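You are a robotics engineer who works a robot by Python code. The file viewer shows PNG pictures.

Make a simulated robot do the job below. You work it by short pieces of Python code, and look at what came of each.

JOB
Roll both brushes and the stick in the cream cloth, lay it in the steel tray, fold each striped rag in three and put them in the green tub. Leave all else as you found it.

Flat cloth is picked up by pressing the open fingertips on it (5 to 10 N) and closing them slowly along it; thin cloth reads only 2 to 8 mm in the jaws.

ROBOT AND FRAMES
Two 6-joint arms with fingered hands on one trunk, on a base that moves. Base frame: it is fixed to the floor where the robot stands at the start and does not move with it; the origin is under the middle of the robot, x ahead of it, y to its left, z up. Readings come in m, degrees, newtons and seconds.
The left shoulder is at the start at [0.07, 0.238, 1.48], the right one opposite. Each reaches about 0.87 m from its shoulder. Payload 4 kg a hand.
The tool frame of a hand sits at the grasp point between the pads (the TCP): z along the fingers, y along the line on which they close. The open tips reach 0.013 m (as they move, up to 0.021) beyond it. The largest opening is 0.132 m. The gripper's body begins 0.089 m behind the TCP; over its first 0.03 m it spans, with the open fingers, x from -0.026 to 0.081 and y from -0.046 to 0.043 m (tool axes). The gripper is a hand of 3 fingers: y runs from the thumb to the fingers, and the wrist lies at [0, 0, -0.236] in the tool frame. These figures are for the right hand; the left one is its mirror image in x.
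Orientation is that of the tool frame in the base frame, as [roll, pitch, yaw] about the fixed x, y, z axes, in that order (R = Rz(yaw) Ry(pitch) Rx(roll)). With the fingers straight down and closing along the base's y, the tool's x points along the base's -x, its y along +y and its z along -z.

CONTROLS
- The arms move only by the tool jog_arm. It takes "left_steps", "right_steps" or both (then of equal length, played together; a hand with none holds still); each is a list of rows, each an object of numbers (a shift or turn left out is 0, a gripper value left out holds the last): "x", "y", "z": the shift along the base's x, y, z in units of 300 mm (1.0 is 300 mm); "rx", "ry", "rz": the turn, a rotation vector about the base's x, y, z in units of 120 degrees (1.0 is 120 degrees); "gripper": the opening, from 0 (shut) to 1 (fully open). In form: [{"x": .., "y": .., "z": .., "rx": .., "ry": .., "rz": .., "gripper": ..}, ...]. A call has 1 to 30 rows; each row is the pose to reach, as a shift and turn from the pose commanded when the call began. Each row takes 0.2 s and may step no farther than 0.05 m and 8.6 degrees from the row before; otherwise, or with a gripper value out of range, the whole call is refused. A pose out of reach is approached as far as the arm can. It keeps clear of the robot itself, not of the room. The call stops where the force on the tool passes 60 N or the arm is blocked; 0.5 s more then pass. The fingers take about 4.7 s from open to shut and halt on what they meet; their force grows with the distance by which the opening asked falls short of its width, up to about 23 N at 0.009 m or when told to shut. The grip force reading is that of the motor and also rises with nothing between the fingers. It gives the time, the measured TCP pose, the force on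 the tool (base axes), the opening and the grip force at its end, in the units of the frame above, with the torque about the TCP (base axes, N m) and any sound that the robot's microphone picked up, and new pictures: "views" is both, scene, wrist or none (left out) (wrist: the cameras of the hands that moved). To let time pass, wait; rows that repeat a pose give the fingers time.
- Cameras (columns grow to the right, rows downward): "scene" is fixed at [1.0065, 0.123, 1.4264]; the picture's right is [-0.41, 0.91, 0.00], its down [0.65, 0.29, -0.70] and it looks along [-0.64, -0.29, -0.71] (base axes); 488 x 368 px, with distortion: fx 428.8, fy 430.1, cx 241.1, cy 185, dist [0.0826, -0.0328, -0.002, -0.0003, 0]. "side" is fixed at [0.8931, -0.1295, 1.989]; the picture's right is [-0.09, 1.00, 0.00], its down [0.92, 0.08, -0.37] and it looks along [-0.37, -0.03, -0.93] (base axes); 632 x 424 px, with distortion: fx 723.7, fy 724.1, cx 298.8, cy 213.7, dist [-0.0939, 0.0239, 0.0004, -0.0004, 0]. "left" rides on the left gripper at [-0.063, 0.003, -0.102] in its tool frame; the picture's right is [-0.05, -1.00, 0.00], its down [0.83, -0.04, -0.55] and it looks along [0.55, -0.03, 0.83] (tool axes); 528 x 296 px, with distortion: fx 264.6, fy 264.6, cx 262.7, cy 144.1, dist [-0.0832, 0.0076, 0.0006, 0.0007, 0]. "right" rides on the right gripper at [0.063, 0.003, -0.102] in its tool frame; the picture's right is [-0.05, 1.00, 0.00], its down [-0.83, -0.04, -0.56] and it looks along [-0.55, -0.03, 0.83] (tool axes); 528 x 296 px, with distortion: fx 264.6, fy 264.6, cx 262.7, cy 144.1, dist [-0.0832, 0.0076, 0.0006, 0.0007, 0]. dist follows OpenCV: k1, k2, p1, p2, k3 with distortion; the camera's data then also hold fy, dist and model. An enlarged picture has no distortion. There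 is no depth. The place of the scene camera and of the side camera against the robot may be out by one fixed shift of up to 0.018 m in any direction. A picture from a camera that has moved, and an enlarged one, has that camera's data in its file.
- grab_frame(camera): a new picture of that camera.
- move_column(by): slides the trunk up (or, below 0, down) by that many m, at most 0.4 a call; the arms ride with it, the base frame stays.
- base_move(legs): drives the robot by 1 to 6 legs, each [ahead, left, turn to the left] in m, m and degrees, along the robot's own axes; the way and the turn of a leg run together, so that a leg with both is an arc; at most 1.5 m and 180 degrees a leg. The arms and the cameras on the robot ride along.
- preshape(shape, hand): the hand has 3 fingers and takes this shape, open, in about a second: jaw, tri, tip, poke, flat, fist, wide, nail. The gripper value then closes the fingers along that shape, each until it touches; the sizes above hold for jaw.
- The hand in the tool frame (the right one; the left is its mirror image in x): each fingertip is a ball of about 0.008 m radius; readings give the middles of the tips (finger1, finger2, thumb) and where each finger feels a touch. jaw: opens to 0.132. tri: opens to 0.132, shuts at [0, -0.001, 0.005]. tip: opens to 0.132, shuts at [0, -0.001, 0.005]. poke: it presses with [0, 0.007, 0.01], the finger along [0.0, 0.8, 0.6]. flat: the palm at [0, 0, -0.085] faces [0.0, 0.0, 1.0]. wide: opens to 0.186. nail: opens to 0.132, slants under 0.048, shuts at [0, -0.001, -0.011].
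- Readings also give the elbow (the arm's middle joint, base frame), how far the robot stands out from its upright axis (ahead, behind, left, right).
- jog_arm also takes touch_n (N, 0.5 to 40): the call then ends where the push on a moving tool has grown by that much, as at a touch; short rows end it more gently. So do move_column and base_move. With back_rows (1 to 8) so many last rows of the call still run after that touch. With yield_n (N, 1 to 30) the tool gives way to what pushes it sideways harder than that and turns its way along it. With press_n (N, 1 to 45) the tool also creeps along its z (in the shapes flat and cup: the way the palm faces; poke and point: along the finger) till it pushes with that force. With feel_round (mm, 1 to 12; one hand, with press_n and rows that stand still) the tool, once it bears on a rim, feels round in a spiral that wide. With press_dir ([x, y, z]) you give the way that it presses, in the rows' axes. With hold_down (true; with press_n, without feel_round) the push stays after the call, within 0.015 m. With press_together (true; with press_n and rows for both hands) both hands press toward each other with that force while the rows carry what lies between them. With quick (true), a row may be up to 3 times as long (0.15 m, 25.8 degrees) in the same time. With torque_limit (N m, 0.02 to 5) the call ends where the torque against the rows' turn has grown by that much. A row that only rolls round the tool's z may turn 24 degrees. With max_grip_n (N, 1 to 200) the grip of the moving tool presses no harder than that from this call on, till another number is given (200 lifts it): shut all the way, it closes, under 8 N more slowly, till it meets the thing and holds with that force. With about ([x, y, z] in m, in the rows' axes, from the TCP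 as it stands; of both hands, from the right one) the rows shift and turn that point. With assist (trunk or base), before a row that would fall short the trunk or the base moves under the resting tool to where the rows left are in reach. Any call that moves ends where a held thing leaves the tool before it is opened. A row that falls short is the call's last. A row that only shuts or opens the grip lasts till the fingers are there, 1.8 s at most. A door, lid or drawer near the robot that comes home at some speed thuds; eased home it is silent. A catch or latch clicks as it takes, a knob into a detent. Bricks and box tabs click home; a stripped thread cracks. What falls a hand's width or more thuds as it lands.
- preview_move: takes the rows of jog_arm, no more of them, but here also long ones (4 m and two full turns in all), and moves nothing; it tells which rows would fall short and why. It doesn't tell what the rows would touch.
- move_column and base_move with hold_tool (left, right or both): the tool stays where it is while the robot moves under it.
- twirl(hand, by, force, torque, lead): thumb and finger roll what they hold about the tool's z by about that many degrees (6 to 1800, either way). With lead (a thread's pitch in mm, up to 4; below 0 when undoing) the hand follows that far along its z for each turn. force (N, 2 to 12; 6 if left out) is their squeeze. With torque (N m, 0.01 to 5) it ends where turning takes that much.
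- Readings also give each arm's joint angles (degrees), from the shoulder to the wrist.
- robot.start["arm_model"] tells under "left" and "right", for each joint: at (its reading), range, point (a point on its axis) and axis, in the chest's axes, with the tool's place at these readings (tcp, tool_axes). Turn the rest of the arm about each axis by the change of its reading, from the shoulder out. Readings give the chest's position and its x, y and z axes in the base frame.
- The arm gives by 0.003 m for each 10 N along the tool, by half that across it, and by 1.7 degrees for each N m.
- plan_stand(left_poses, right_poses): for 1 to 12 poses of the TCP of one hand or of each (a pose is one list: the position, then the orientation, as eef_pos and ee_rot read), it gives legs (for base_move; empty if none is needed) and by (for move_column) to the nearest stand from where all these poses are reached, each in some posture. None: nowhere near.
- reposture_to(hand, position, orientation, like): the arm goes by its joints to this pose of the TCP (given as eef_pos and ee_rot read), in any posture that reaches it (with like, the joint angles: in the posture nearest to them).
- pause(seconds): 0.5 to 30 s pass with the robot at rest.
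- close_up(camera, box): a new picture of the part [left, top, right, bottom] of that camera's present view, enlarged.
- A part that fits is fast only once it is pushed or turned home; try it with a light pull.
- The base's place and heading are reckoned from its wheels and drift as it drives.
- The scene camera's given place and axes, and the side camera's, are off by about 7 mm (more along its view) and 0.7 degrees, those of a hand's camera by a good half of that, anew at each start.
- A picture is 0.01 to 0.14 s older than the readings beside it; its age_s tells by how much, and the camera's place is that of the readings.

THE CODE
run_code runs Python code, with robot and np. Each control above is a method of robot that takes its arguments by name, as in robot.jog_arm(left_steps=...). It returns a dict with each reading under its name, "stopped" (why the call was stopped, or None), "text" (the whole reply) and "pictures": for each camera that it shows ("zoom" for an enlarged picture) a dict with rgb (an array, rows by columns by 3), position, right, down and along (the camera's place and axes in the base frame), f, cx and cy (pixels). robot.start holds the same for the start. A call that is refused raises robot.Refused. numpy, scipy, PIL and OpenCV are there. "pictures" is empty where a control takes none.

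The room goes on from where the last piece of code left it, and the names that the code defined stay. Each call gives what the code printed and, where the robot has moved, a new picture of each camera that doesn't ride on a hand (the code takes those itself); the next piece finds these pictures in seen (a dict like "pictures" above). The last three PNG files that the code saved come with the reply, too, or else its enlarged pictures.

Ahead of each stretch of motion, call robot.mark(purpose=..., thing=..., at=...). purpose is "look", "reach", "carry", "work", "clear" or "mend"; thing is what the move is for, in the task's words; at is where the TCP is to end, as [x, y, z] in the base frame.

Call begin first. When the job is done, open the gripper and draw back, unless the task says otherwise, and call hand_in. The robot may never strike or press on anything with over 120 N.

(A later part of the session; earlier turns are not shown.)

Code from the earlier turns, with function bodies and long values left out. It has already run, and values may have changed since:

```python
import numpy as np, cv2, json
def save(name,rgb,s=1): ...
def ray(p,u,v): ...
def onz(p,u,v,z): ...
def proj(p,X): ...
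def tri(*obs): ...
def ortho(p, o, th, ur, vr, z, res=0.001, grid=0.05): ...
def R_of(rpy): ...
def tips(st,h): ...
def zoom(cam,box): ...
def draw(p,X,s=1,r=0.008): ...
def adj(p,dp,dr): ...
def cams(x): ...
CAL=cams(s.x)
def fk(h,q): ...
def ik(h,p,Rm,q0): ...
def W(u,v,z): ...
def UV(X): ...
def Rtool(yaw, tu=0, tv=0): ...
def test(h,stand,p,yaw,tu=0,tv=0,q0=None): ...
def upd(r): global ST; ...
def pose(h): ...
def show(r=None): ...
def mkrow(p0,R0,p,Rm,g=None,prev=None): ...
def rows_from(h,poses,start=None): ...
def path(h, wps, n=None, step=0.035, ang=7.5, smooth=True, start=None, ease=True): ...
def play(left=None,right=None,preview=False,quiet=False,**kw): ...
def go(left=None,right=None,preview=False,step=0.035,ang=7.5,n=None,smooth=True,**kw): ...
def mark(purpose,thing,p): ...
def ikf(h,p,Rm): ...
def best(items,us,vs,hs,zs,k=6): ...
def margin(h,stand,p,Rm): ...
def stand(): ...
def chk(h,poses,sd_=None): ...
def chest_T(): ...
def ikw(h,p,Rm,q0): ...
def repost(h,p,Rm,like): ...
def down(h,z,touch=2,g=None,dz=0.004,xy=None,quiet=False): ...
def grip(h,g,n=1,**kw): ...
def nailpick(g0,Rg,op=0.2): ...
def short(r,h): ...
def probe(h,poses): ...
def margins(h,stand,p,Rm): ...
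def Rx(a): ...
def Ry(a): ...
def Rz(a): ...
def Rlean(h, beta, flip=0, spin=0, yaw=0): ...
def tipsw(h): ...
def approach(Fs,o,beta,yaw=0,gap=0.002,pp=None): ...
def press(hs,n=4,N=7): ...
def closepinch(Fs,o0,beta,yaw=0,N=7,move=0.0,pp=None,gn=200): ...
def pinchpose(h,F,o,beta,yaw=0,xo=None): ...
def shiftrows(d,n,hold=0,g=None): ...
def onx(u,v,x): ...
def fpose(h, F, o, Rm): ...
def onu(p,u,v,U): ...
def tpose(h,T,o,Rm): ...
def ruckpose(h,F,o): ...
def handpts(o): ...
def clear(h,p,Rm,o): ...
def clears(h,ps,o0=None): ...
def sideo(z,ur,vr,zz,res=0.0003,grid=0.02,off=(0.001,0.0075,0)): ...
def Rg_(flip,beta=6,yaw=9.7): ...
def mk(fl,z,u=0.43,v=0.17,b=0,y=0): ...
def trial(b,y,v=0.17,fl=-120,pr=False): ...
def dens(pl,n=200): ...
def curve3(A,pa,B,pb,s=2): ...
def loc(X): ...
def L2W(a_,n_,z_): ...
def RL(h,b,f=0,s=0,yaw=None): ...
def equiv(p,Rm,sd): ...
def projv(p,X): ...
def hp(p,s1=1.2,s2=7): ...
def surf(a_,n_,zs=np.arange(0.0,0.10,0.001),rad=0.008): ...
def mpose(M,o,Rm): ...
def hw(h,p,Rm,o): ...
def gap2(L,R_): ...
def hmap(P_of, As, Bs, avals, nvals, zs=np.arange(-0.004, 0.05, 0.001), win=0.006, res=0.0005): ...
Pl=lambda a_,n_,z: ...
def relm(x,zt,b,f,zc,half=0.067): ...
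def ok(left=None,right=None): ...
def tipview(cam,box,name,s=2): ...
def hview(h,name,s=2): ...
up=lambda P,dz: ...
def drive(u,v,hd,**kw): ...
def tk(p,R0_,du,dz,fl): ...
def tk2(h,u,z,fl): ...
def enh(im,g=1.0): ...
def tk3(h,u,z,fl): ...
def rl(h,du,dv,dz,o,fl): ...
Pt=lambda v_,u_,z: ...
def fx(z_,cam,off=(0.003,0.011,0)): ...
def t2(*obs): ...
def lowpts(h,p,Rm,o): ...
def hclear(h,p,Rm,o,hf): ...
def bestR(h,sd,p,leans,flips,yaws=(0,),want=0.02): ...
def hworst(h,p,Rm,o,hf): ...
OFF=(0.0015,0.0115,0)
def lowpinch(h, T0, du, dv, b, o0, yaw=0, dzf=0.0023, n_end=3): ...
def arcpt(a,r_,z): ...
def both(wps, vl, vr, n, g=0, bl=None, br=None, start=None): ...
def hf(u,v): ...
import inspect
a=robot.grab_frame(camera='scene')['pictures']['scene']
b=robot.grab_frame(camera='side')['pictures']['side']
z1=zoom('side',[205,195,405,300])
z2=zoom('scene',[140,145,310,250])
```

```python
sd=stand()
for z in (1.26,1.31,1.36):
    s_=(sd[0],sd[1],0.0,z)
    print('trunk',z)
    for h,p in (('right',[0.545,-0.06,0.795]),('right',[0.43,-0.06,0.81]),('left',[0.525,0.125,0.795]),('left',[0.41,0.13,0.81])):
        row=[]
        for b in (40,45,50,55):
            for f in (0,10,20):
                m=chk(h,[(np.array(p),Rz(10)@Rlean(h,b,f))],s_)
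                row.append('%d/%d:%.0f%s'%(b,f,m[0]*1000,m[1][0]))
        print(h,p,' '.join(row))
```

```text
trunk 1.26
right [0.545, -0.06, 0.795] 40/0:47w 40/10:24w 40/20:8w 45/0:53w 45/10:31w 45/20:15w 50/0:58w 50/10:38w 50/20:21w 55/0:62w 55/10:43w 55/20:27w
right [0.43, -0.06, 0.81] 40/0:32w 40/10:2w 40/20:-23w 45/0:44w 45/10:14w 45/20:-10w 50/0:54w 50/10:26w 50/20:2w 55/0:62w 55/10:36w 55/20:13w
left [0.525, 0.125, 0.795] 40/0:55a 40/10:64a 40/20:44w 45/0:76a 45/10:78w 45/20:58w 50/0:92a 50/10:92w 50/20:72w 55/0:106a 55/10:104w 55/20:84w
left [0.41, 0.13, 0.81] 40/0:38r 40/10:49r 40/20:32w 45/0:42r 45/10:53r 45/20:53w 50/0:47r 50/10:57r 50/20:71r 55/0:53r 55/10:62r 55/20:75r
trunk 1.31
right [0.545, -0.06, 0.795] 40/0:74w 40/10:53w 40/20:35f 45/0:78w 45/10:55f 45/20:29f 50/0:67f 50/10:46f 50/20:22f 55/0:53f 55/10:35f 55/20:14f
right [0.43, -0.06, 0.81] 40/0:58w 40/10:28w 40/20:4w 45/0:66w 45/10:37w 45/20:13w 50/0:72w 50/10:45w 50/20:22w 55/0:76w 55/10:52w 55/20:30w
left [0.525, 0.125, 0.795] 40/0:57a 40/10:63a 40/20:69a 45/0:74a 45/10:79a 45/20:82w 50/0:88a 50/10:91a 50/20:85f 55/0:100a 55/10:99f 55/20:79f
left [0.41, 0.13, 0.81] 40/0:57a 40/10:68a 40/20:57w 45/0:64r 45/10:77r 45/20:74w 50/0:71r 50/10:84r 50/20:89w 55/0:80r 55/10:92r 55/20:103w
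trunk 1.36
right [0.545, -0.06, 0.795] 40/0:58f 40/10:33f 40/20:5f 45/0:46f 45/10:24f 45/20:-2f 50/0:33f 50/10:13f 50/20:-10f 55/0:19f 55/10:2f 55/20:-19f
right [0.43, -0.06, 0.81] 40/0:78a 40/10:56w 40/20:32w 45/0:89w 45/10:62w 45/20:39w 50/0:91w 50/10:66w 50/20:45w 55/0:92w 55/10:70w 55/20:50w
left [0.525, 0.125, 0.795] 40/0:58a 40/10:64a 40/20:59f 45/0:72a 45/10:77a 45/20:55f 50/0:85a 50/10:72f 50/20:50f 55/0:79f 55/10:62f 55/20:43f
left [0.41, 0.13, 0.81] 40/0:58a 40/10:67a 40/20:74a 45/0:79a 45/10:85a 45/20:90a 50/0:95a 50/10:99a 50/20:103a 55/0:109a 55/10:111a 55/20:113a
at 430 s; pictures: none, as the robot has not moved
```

```python
mark('clear','cream cloth',[0.466,0.145,0.875])
pL,RL=pose('left'); pR,RR=pose('right')
g=0.026/0.132
L=[(pL+np.array([0.0,0.0005*i,0.0022*i]),RL,g) for i in range(1,7)]
Rr=[(pR,RR,0.024/0.132) for i in range(1,7)]
r=play(left=L,right=Rr)
r=robot.move_column(by=0.05); upd(r); show(r)
z1=zoom('side',[205,195,405,300]); save('z1.png',z1['rgb'],2)
z2=zoom('scene',[140,145,310,250]); save('z2.png',z2['rgb'],2)
A=hview('left','hl.png')
```

```text
left uvz [0.466  0.1446 0.8231] z [ 0.32 -0.77 -0.56] y [ 0.87 -0.    0.5 ] open 0.0273 gf 0.0 F [2.4 0.4 2.9] q [-19.4, 12.8, 0.0, 115.2, 63.3, -70.5, -16.2]
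right uvz [ 0.4458 -0.0533  0.8074] z [ 0.31  0.74 -0.6 ] y [0.88 0.   0.47] open 0.0264 gf 0.0 F [-1.3 -0.9  0.9] q [-23.1, 8.9, 0.0, 117.2, 57.3, -70.8, -15.6]
t 431.9 stopped None chest [0.081 0.04  1.26 ] base [0.0912, 0.0031, -23.5]
  | left joints allow a turn about the tool's z of: [150.0, -180.0]
  | right joints allow a turn about the tool's z of: [180.0, -150.0]
left uvz [0.4662 0.1447 0.8728] z [ 0.32 -0.77 -0.56] y [ 0.87 -0.    0.5 ] open 0.0251 gf 0.0 F [2.6 0.4 2.7] q [-19.4, 12.8, 0.0, 115.1, 63.4, -70.4, -16.2]
right uvz [ 0.4457 -0.0533  0.8566] z [ 0.31  0.74 -0.6 ] y [0.88 0.   0.47] open 0.0264 gf 0.1 F [-1.4 -1.   0.8] q [-23.1, 8.9, 0.0, 117.0, 57.3, -70.8, -15.8]
t 433.1 stopped None chest [0.082 0.04  1.31 ] base [0.0912, 0.0031, -23.5]
at 433 s; pictures: scene, side, z1.png, z2.png, hl.png
```

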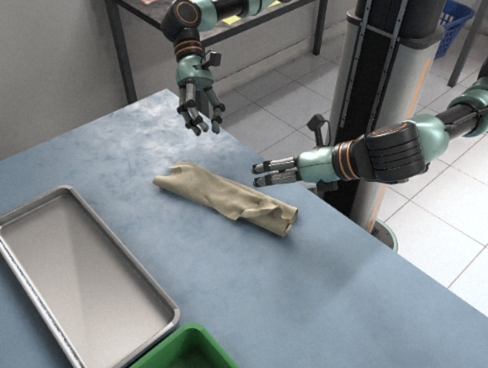

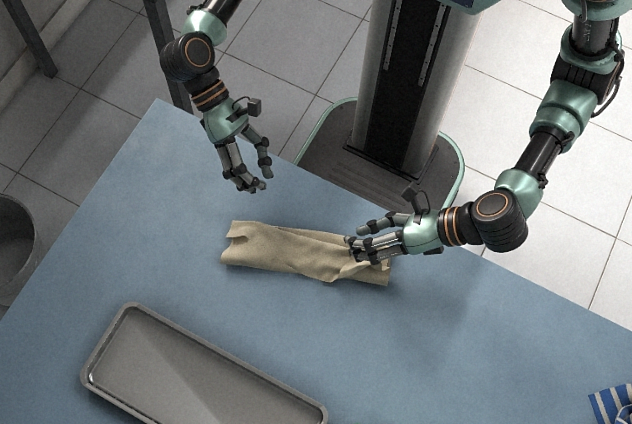

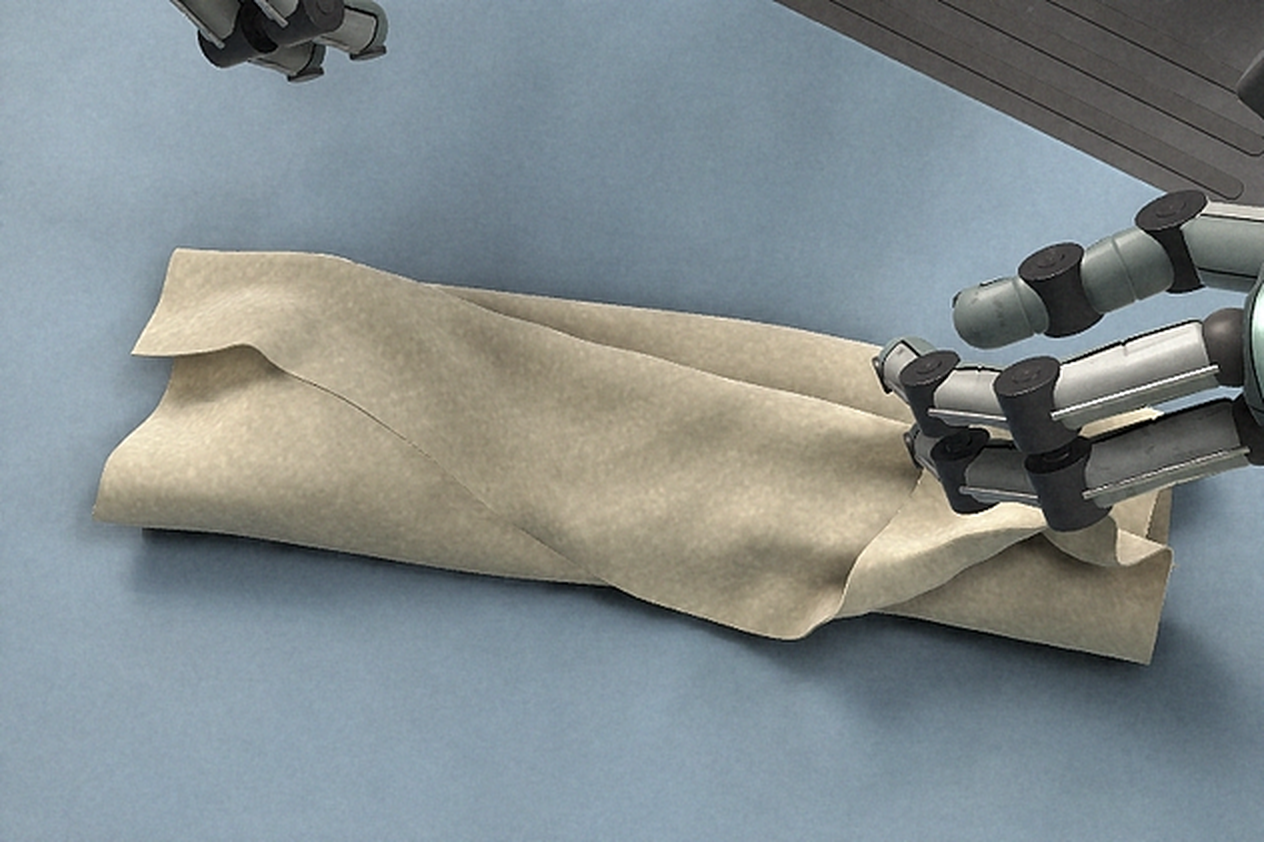

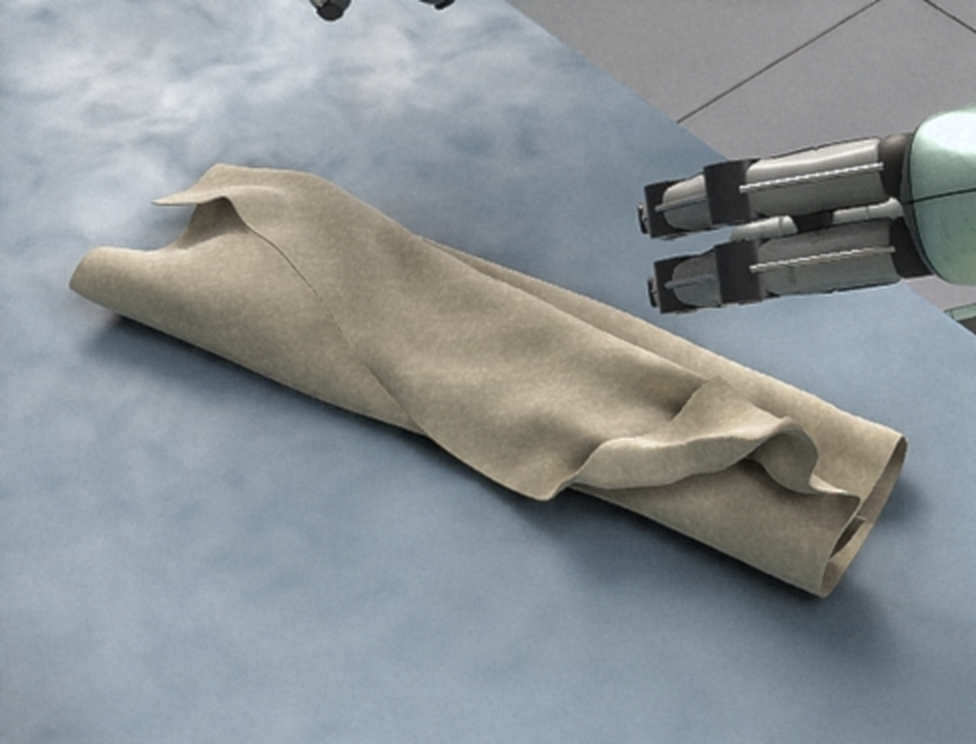

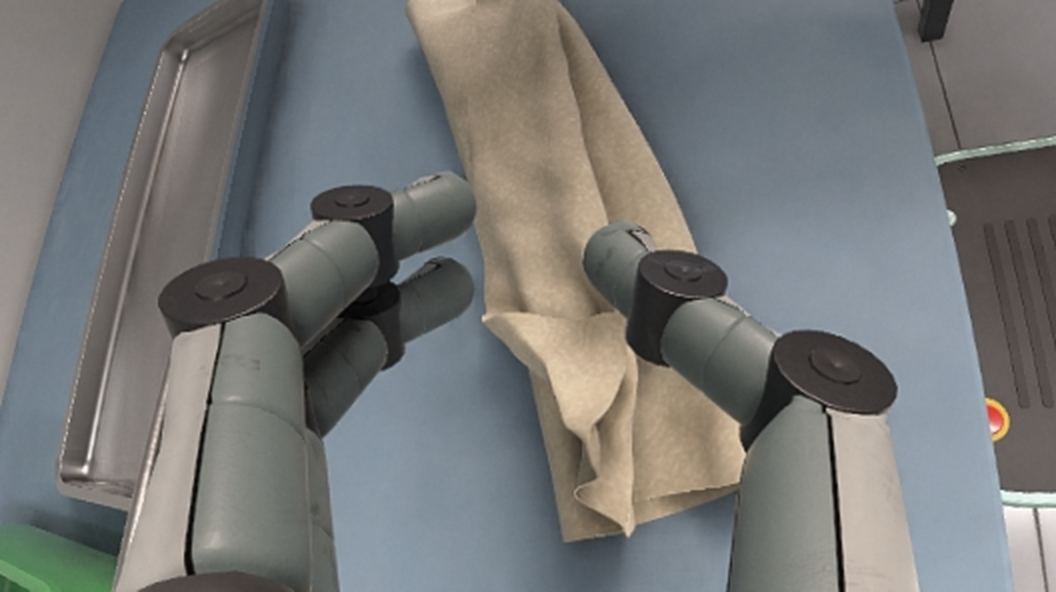

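```python
Z1=fx(z1,'side',OFF); Z2=fx(z2,'scene',OFF)
print(type(A), A.keys() if isinstance(A,dict) else '')
AL=adj(A,*CAL['left'])
print('overhang',t2((Z1,795,638),(Z2,545,500),(AL,483,317)))
print('corner',t2((Z2,710,378),(AL,625,312)))
print('F left end',t2((Z1,1150,662),(Z2,822,595),(AL,565,542)))
print('hem left end',t2((Z1,1172,550),(Z2,858,498),(AL,632,535)))
print('wiggle',t2((Z1,1120,563),(Z2,810,490),(AL,575,497)))
print('ridge',t2((Z2,785,422),(AL,590,435)))
print('N left end',t2((Z2,905,440),(AL,745,483)))
print('R corner',t2((Z1,133,355),(Z2,153,203)))
print('R bump',t2((Z1,245,347),(Z2,228,199)))
print('R fold end',t2((Z1,175,249),(Z2,215,165)))
print('F right end',t2((Z1,93,518),(Z2,70,287)))
zl=zoom('left',[225,130,385,280]); save('zl.png',zl['rgb'],2)
z3=zoom('scene',[228,185,305,240]); save('z3.png',z3['rgb'],2)
```

```text
<class 'dict'> dict_keys(['position', 'right', 'down', 'along', 'f', 'cx', 'cy', 'fy', 'dist', 'model', 'age_s', 'rgb'])
overhang (array([0.5309, 0.1324, 0.7866]), array([0.001 , 0.0005, 0.0012]))
corner (array([0.463 , 0.1391, 0.8021]), array([0.0008, 0.0008]))
F left end (array([0.4909, 0.2197, 0.7845]), array([0.0016, 0.0011, 0.0027]))
hem left end (array([0.4634, 0.2108, 0.8005]), array([0.0023, 0.0016, 0.0011]))
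wiggle (array([0.4778, 0.201 , 0.8094]), array([0.0019, 0.0003, 0.0019]))
ridge (array([0.4697, 0.1804, 0.8186]), array([0.0004, 0.0004]))
N left end (array([0.4277, 0.1951, 0.7905]), array([0.0022, 0.0022]))
R corner (array([ 0.5484, -0.0648,  0.7948]), array([0.0003, 0.0003]))
R bump (array([ 0.5351, -0.0351,  0.8087]), array([0.0003, 0.0003]))
R fold end (array([ 0.5145, -0.0727,  0.7879]), array([0.0011, 0.0011]))
F right end (array([ 0.5942, -0.0509,  0.7925]), array([0.0005, 0.0005]))
at 433 s; pictures: zl.png, z3.png
```

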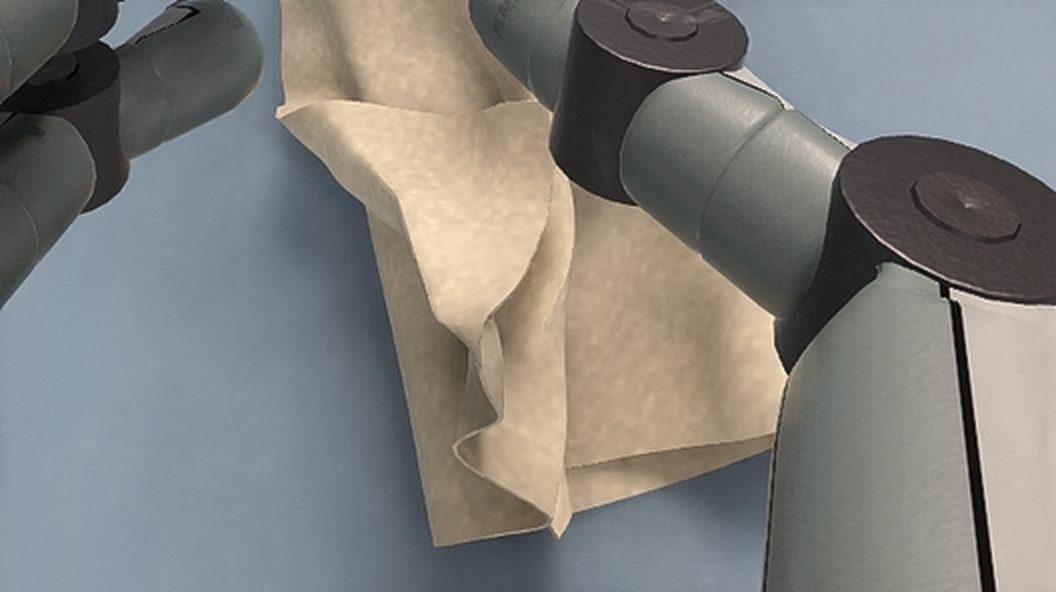

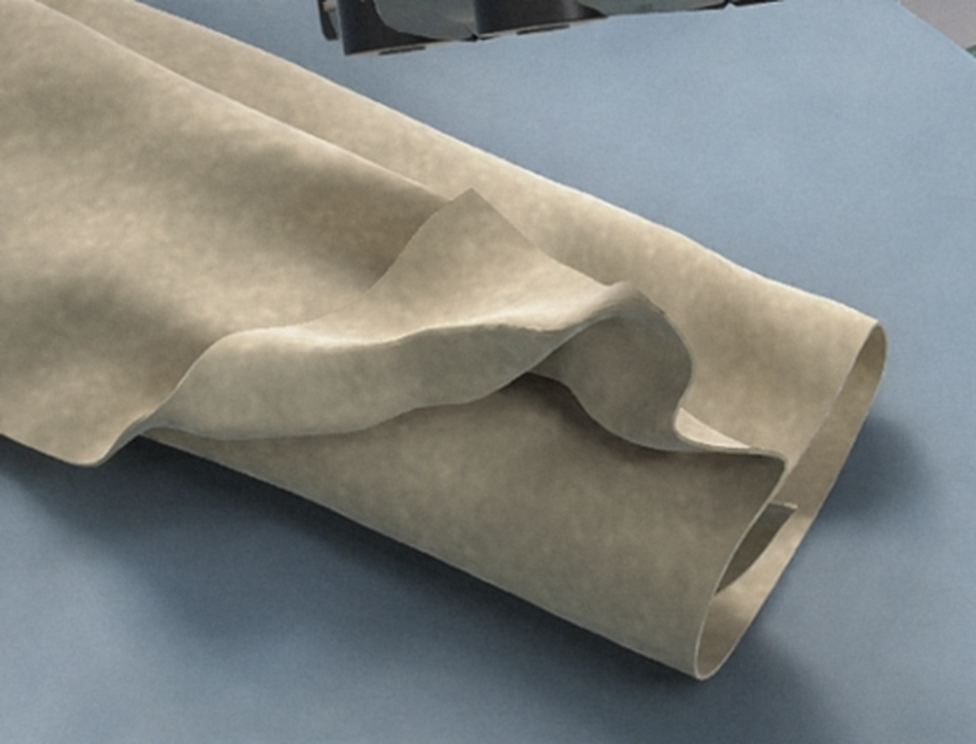

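```python
Z3=fx(z3,'scene',OFF); ZLh=adj(zl,*CAL['left'])
top=curve3(Z3,[(235,337),(300,338),(380,335),(450,328),(510,327),(560,322),(615,290)],ZLh,[(280,118),(330,120),(370,160),(398,195),(408,245),(432,310),(480,348)])
print(top)
print('F line')
try:
    print(curve3(Z3,[(200,460),(300,500),(400,545),(500,590),(600,635)],ZLh,[(360,170),(368,210),(400,370),(435,545)]))
except Exception as e: print(e)
```

```text
[[0.50802143 0.13921996 0.803      0.        ]
 [0.50089603 0.14582668 0.8029     0.        ]
 [0.49248668 0.15438313 0.8044     0.        ]
 [0.48739471 0.1638368  0.8101     0.        ]
 [0.48283708 0.17156001 0.8134     0.0001    ]
 [0.47830342 0.17722181 0.8159     0.0001    ]
 [0.47098271 0.1810175  0.8205     0.        ]]
F line
[[0.51458439 0.14218266 0.7801     0.0027    ]
 [0.50975946 0.15578708 0.7813     0.        ]
 [0.50506204 0.17260922 0.782      0.        ]
 [0.50039255 0.18911636 0.7827     0.        ]
 [0.4958028  0.20544009 0.7834     0.        ]]
at 433 s; pictures: none, as the robot has not moved
```

```python
print(curve3(Z1,[(100,490),(108,462),(135,428),(160,402),(170,375)],Z2,[(70,287),(80,260),(97,246),(135,251),(172,247),(186,230),(192,210),(215,197)]))
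print(curve3(Z1,[(140,355),(170,356),(200,352),(225,347),(245,346),(270,364),(330,394),(400,435)],Z2,[(153,203),(180,204),(205,201),(228,199),(245,228),(290,262),(330,315),(360,355),(400,403)]))
for b in (20,25,30,35):
    for y in (20,30,40):
        print(b,y,[chk('left',[(np.array([0.483,0.170,0.812]),Rz(y)@Rlean('left',b,f))])[:2] for f in (0,10,20)])
for b in (30,40,50):
    print(b,[chk('left',[(np.array([0.375,0.165,0.80]),Rz(21)@Rlean('left',b,f))])[:2] for f in (-45,-30,-15,0)], [chk('right',[(np.array([0.475,-0.085,0.80]),Rz(15)@Rlean('right',b,f))])[:2] for f in (-45,-30,-15,0)])
```

```text
[[ 0.58827778 -0.05062349  0.8026      0.0001    ]
 [ 0.58004415 -0.05300409  0.8018      0.        ]
 [ 0.56443009 -0.05521342  0.7874      0.        ]
 [ 0.55314612 -0.0543405   0.7823      0.        ]
 [ 0.54456957 -0.05643402  0.7806      0.0001    ]]
[[ 0.5474924  -0.06290527  0.7954      0.0001    ]
 [ 0.54467718 -0.05442444  0.799       0.        ]
 [ 0.54101269 -0.04674905  0.8031      0.0001    ]
 [ 0.53689769 -0.04079618  0.8055      0.0001    ]
 [ 0.53495177 -0.03531773  0.8086      0.        ]
 [ 0.53410232 -0.02859922  0.8006      0.        ]
 [ 0.5335835  -0.00985113  0.8         0.        ]
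 [ 0.53265793  0.01133716  0.7926      0.        ]]
20 20 [(0.005, 'abd'), (0.033, 'abd'), (0.021, 'wrist')]
20 30 [(-0.009, 'abd'), (0.031, 'abd'), (0.038, 'wrist')]
20 40 [(-0.027, 'abd'), (0.024, 'abd'), (0.055, 'wrist')]
25 20 [(0.034, 'abd'), (0.058, 'abd'), (0.036, 'wrist')]
25 30 [(0.019, 'abd'), (0.054, 'abd'), (0.056, 'wrist')]
25 40 [(-0.003, 'abd'), (0.045, 'abd'), (0.076, 'wrist')]
30 20 [(0.062, 'abd'), (0.075, 'wrist'), (0.052, 'wrist')]
30 30 [(0.047, 'abd'), (0.077, 'abd'), (0.075, 'wrist')]
30 40 [(0.023, 'abd'), (0.066, 'abd'), (0.086, 'ring')]
35 20 [(0.073, 'ring'), (0.091, 'ring'), (0.069, 'wrist')]
35 30 [(0.063, 'ring'), (0.078, 'ring'), (0.096, 'wrist')]
35 40 [(0.047, 'abd'), (0.068, 'ring'), (0.084, 'ring')]
30 [(-0.062, 'abd'), (-0.044, 'abd'), (-0.002, 'abd'), (0.038, 'ring')] [(0.077, 'ring'), (0.074, 'ring'), (0.086, 'ring'), (0.043, 'wrist')]
40 [(0.021, 'abd'), (0.041, 'ring'), (0.039, 'ring'), (0.044, 'ring')] [(0.098, 'ring'), (0.096, 'ring'), (0.102, 'wrist'), (0.052, 'wrist')]
50 [(0.065, 'ring'), (0.054, 'ring'), (0.05, 'ring'), (0.055, 'ring')] [(0.132, 'ring'), (0.13, 'ring'), (0.099, 'wrist'), (0.058, 'wrist')]
at 433 s; pictures: none, as the robot has not moved
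```

```python
RRg=Rz(12)@Rlean('right',42,14); RLg=Rz(32)@Rlean('left',30,10)
oR=0.026; oL=0.028
pRg=fpose('right',np.array([0.563,-0.055,0.7905]),oR,RRg)
print('pRg',pRg)
# left: mid of the fingers on the far-left side of the ridge
pLg=np.array([0.4835,0.1655,0.8135])
print(chk('right',[(pRg,RRg),(pRg+[0,0,0.025],RRg)]),chk('left',[(pLg,RLg),(pLg+[0,0,0.03],RLg)]))
mark('reach','edge of the cream cloth',list(pRg))
Rr=path('right',[(pRg+[0.004,-0.004,0.03],RRg,oR/0.132)],n=9)
L=path('left',[(pLg+[0,0,0.03],RLg,oL/0.132)],n=9)
print(ok(L,Rr))
```

```text
pRg [ 0.54468991 -0.05319536  0.80697677]
(0.024, 'wrist', 1) (0.062, 'ring', 1)
True
at 433 s; pictures: scene, side
```

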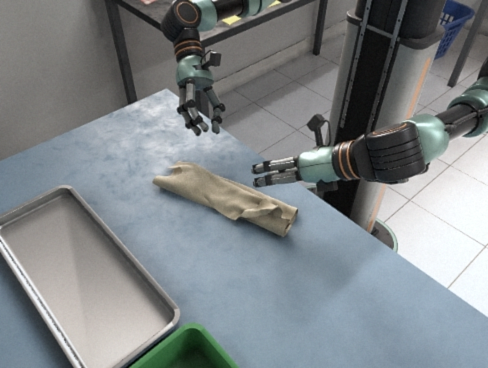

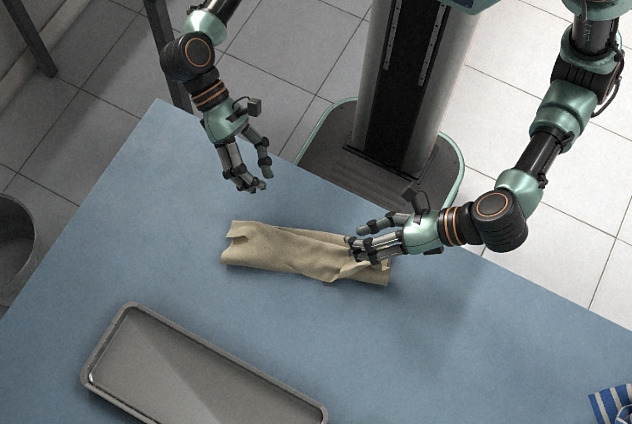

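```python
r=play(left=L,right=Rr)
A=hview('left','hl.png'); B=hview('right','hr.png')
print(tipsw('left')); print(tipsw('right'))
z2=zoom('scene',[140,135,310,250]); save('z2.png',z2['rgb'],2)
```

```text
left uvz [0.4833 0.1651 0.8445] z [ 0.13 -0.5  -0.85] y [ 0.83  0.52 -0.18] open 0.0267 gf 0.0 F [1.4 0.5 2.3] q [-7.4, 1.3, 0.0, 113.4, 31.7, -95.9, 41.1]
right uvz [ 0.5488 -0.0572  0.8374] z [-0.31  0.62 -0.72] y [ 0.95  0.2  -0.24] open 0.027 gf 0.0 F [-0.9 -1.8  1.8] q [23.1, 0.9, 0.0, 69.0, 41.9, -109.9, 1.5]
t 435.4 stopped None chest [0.083 0.04  1.31 ] base [0.0912, 0.0031, -23.5]
  | left joints allow a turn about the tool's z of: [210.0, -130.0]
  | right joints allow a turn about the tool's z of: [170.0, -170.0]
[[0.50879486 0.16566119 0.84170527]
 [0.49645651 0.18212173 0.83054167]
 [0.46521875 0.15082602 0.84402466]]
[[ 0.56690058 -0.0414266   0.83664639]
 [ 0.56706322 -0.05846735  0.82072011]
 [ 0.52707426 -0.057866    0.8403599 ]]
at 435 s; pictures: scene, side, hl.png, hr.png, z2.png
```

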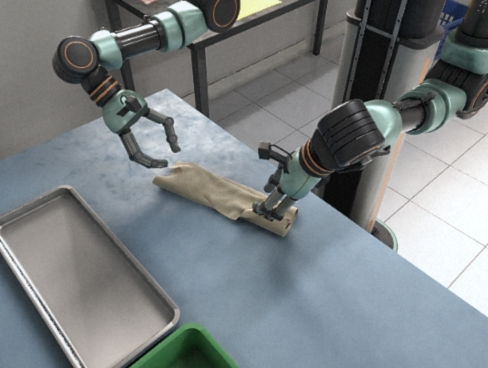

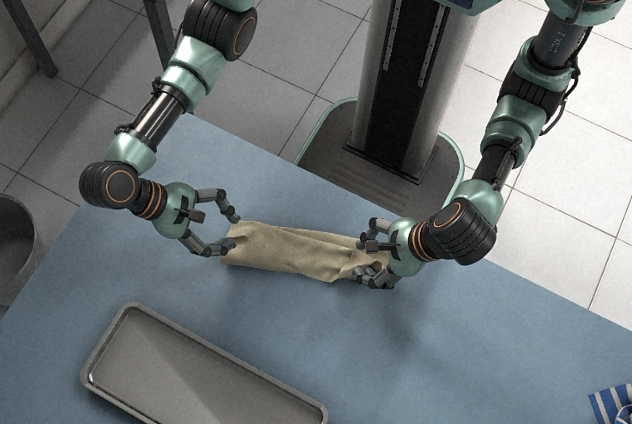

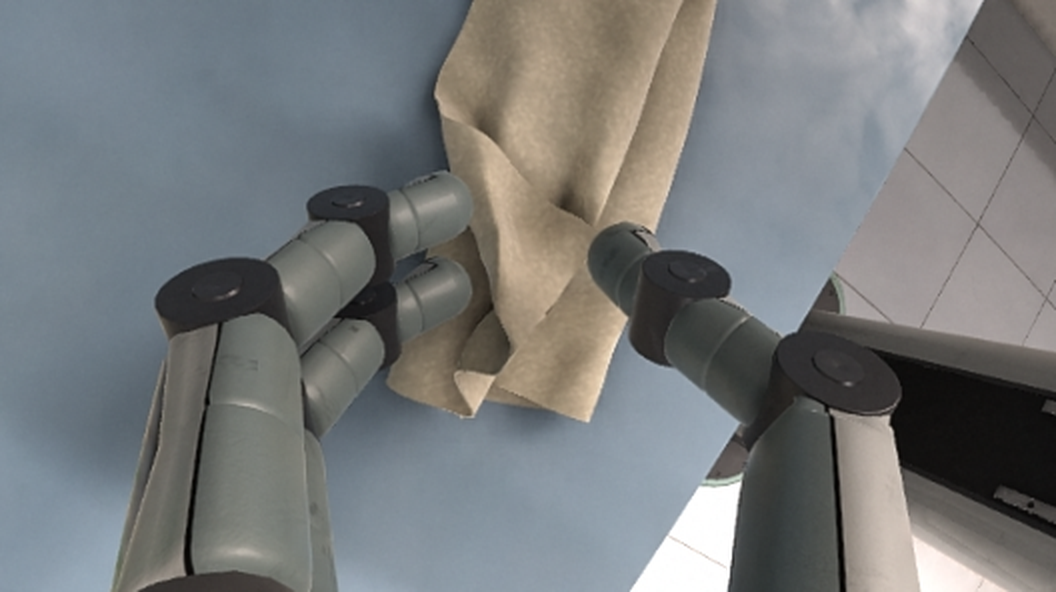

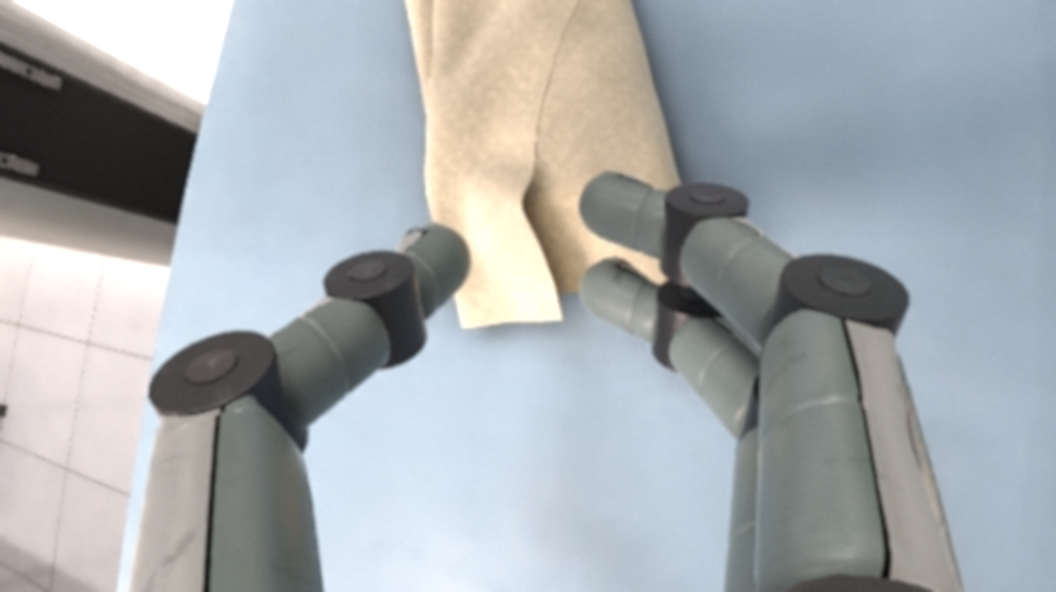

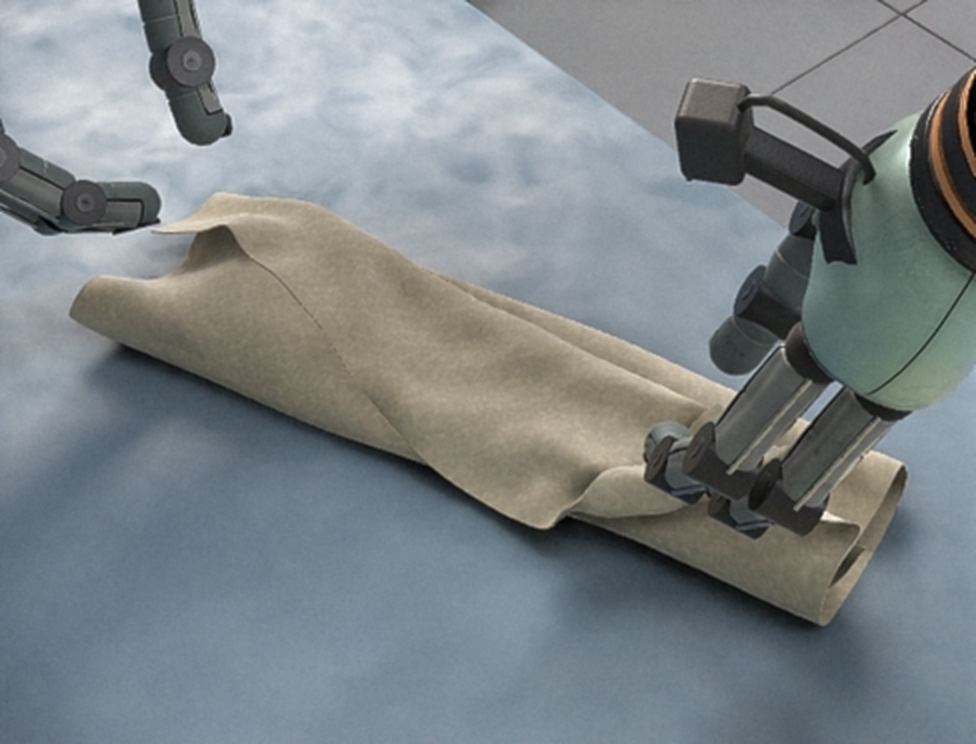

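```python
F0=np.array([0.563,-0.056,0.7905]); F1=np.array([0.5385,-0.055,0.7915])
T0=np.array([0.470,0.152,0.8105]); T1=np.array([0.477,0.156,0.811])
Rr=path('right',[(fpose('right',F0,oR,RRg),RRg,oR/0.132)],n=4)
L=path('left',[(tpose('left',T0,oL,RLg),RLg,oL/0.132)],n=4)
# right: slide under first, then close ; left: close with the thumb nearly still
seqR=[(0.35,0.022),(0.65,0.0165),(0.85,0.011),(1,0.0055),(1,0.0),(1,0),(1,0),(1,0)]
seqL=[(0.2,0.0225),(0.4,0.017),(0.6,0.0115),(0.8,0.006),(1,0.0005),(1,0),(1,0),(1,0)]
for (a,o),(b,o2) in zip(seqR,seqL):
    Rr.append((fpose('right',F0+(F1-F0)*a,o,RRg),RRg,o/0.132))
    L.append((tpose('left',T0+(T1-T0)*b,o2,RLg),RLg,o2/0.132))
print(np.round([x[0] for x in Rr],4))
print(ok(L,Rr), clear('right',Rr[5][0],RRg,0.0165) if 'clear' in globals() else '')
```

```text
[[ 0.548  -0.0566  0.8313]
 [ 0.5468 -0.0557  0.8222]
 [ 0.5455 -0.0548  0.8131]
 [ 0.5447 -0.0542  0.807 ]
 [ 0.538  -0.0534  0.8068]
 [ 0.5333 -0.0526  0.8065]
 [ 0.531  -0.0518  0.806 ]
 [ 0.5299 -0.0511  0.8055]
 [ 0.5325 -0.0506  0.8048]
 [ 0.5325 -0.0506  0.8048]
 [ 0.5325 -0.0506  0.8048]
 [ 0.5325 -0.0506  0.8048]]
True 0.0016499999999999935
at 435 s; pictures: scene, side
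```

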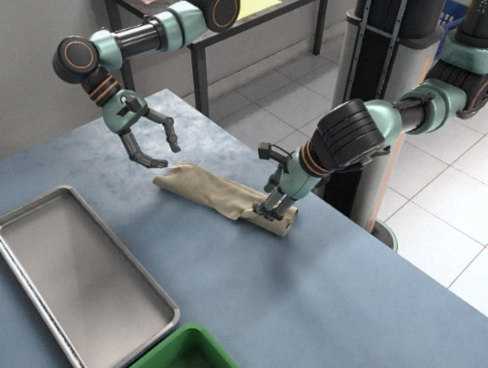

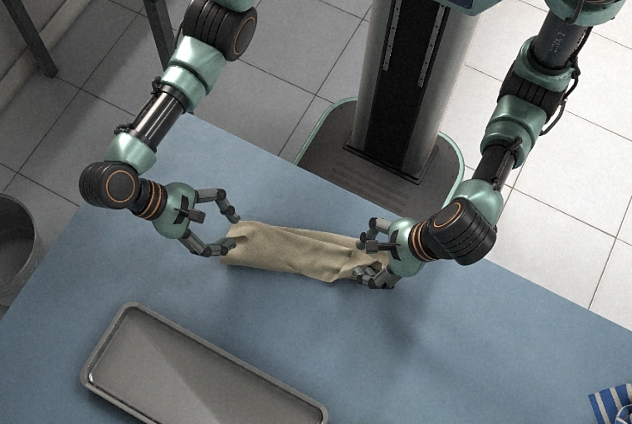

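```python
pr,pl=Rr[-1][0],L[-1][0]
Rr2=Rr+[(pr+np.array([-0.004*i,0,0.004*i]),RRg,0) for i in (1,2,3)]
L2=L+[(pl+np.array([-0.003*i,0.001*i,0.005*i]),RLg,0) for i in (1,2,3)]
r=play(left=L2,right=Rr2)
A=hview('left','hl.png'); B=hview('right','hr.png')
z2=zoom('scene',[140,135,310,250]); save('z2.png',z2['rgb'],2)
```

```text
left uvz [0.4757 0.1663 0.8274] z [ 0.14 -0.5  -0.85] y [ 0.84  0.52 -0.17] open 0.0022 gf 15.7 F [1.4 0.5 2.1] q [-9.6, 1.6, 0.0, 112.3, 31.8, -92.5, 39.1]
right uvz [ 0.5202 -0.0507  0.8168] z [-0.31  0.62 -0.72] y [ 0.95  0.2  -0.24] open 0.0 gf 16.0 F [-0.6 -1.7  1.4] q [17.5, 0.1, 0.0, 73.3, 40.8, -108.6, 0.9]
t 438.8 stopped None chest [0.083 0.04  1.31 ] base [0.0912, 0.0031, -23.5]
  | left joints allow a turn about the tool's z of: [210.0, -130.0]
  | right joints allow a turn about the tool's z of: [170.0, -170.0]
at 439 s; pictures: scene, side, hl.png, hr.png, z2.png
```

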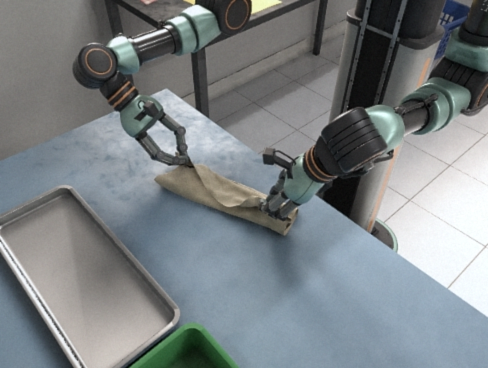

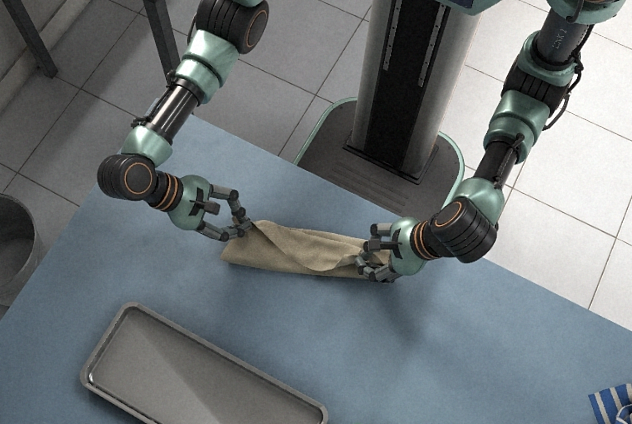

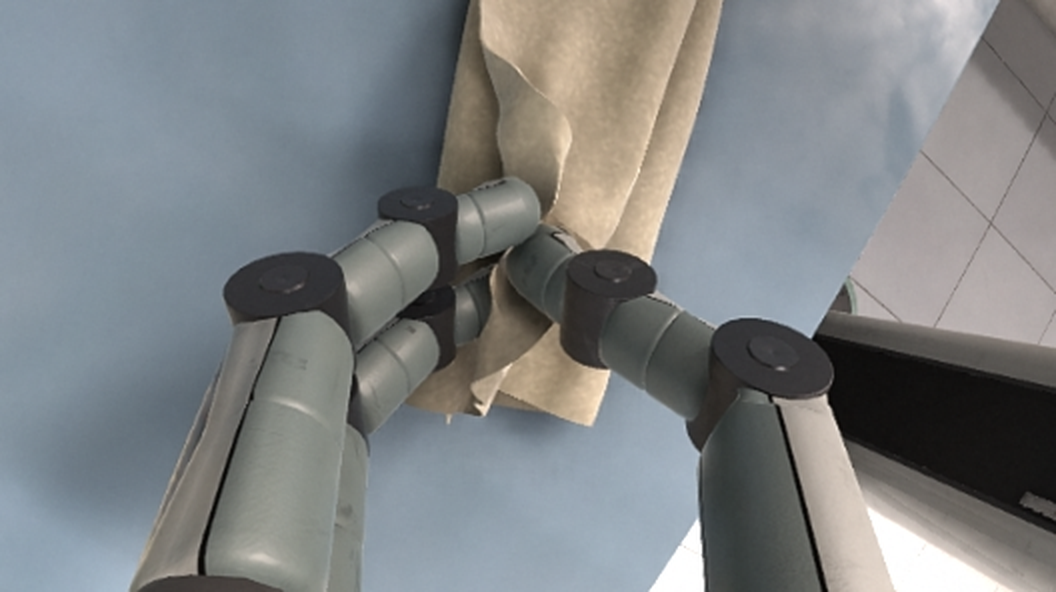

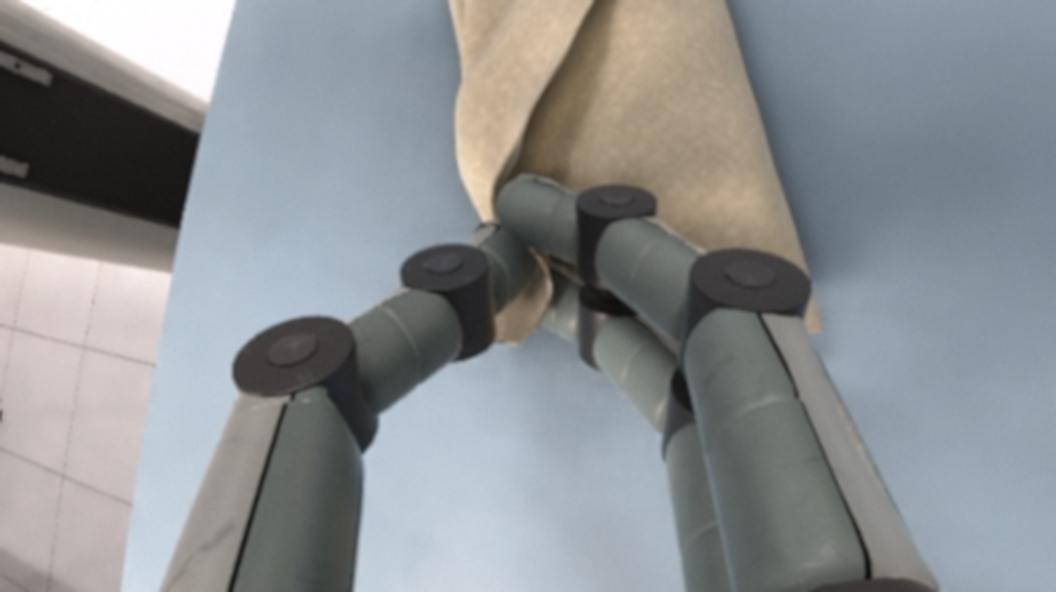

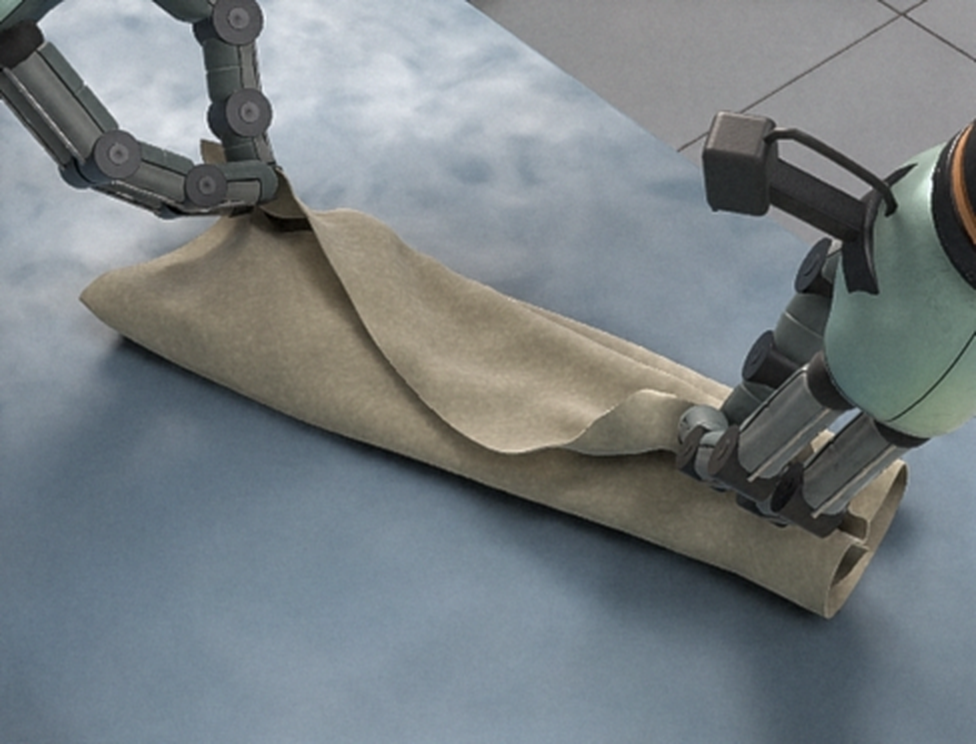

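```python
RLe=Rz(21)@Rlean('left',45,-32); RRe=Rz(21)@Rlean('right',45,-32)
RLm=Rz(26)@Rlean('left',38,-10); RRm=Rz(16)@Rlean('right',44,-10)
pLe=np.array([0.409,0.155,0.812]); pRe=np.array([0.475,-0.075,0.812])
mark('work','cream cloth',list(pLe))
L=path('left',[(np.array([0.443,0.167,0.848]),RLm,0),(pLe,RLe,0)],n=11)
Rr=path('right',[(np.array([0.497,-0.064,0.832]),RRm,0),(pRe,RRe,0)],n=11)
print(chk('left',[(x[0],x[1]) for x in L]),chk('right',[(x[0],x[1]) for x in Rr]))
print(clear('left',pLe,RLe,0.0),clear('left',pLe,RLe,0.02))
if ok(L,Rr):
    r=play(left=L,right=Rr)
    z1=zoom('side',[205,170,405,300]); save('z1.png',z1['rgb'],2)
    z2=zoom('scene',[140,135,310,250]); save('z2.png',z2['rgb'],2)
    A=hview('left','hl.png')
```

```text
(0.032, 'ring', 5) (0.028, 'wrist', 0)
0.014032084383643038 0.008732891741310898
left uvz [0.4087 0.1544 0.8121] z [ 0.6  -0.53 -0.6 ] y [0.79 0.31 0.53] open 0.0015 gf 16.1 F [ 2.9 -0.3  2.3] q [-40.7, 0.2, 0.0, 119.0, 48.7, -44.7, -17.8]
right uvz [ 0.4751 -0.0747  0.8118] z [ 0.1  0.8 -0.6] y [0.79 0.3  0.53] open 0.0 gf 16.0 F [-1.2 -1.   1.3] q [-7.9, 12.0, 0.0, 95.7, 65.1, -82.1, -38.5]
t 441.4 stopped None chest [0.081 0.04  1.31 ] base [0.0912, 0.0031, -23.5]
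  | left joints allow a turn about the tool's z of: [150.0, -190.0]
  | right joints allow a turn about the tool's z of: [210.0, -130.0]
at 442 s; pictures: scene, side, z1.png, z2.png, hl.png
```

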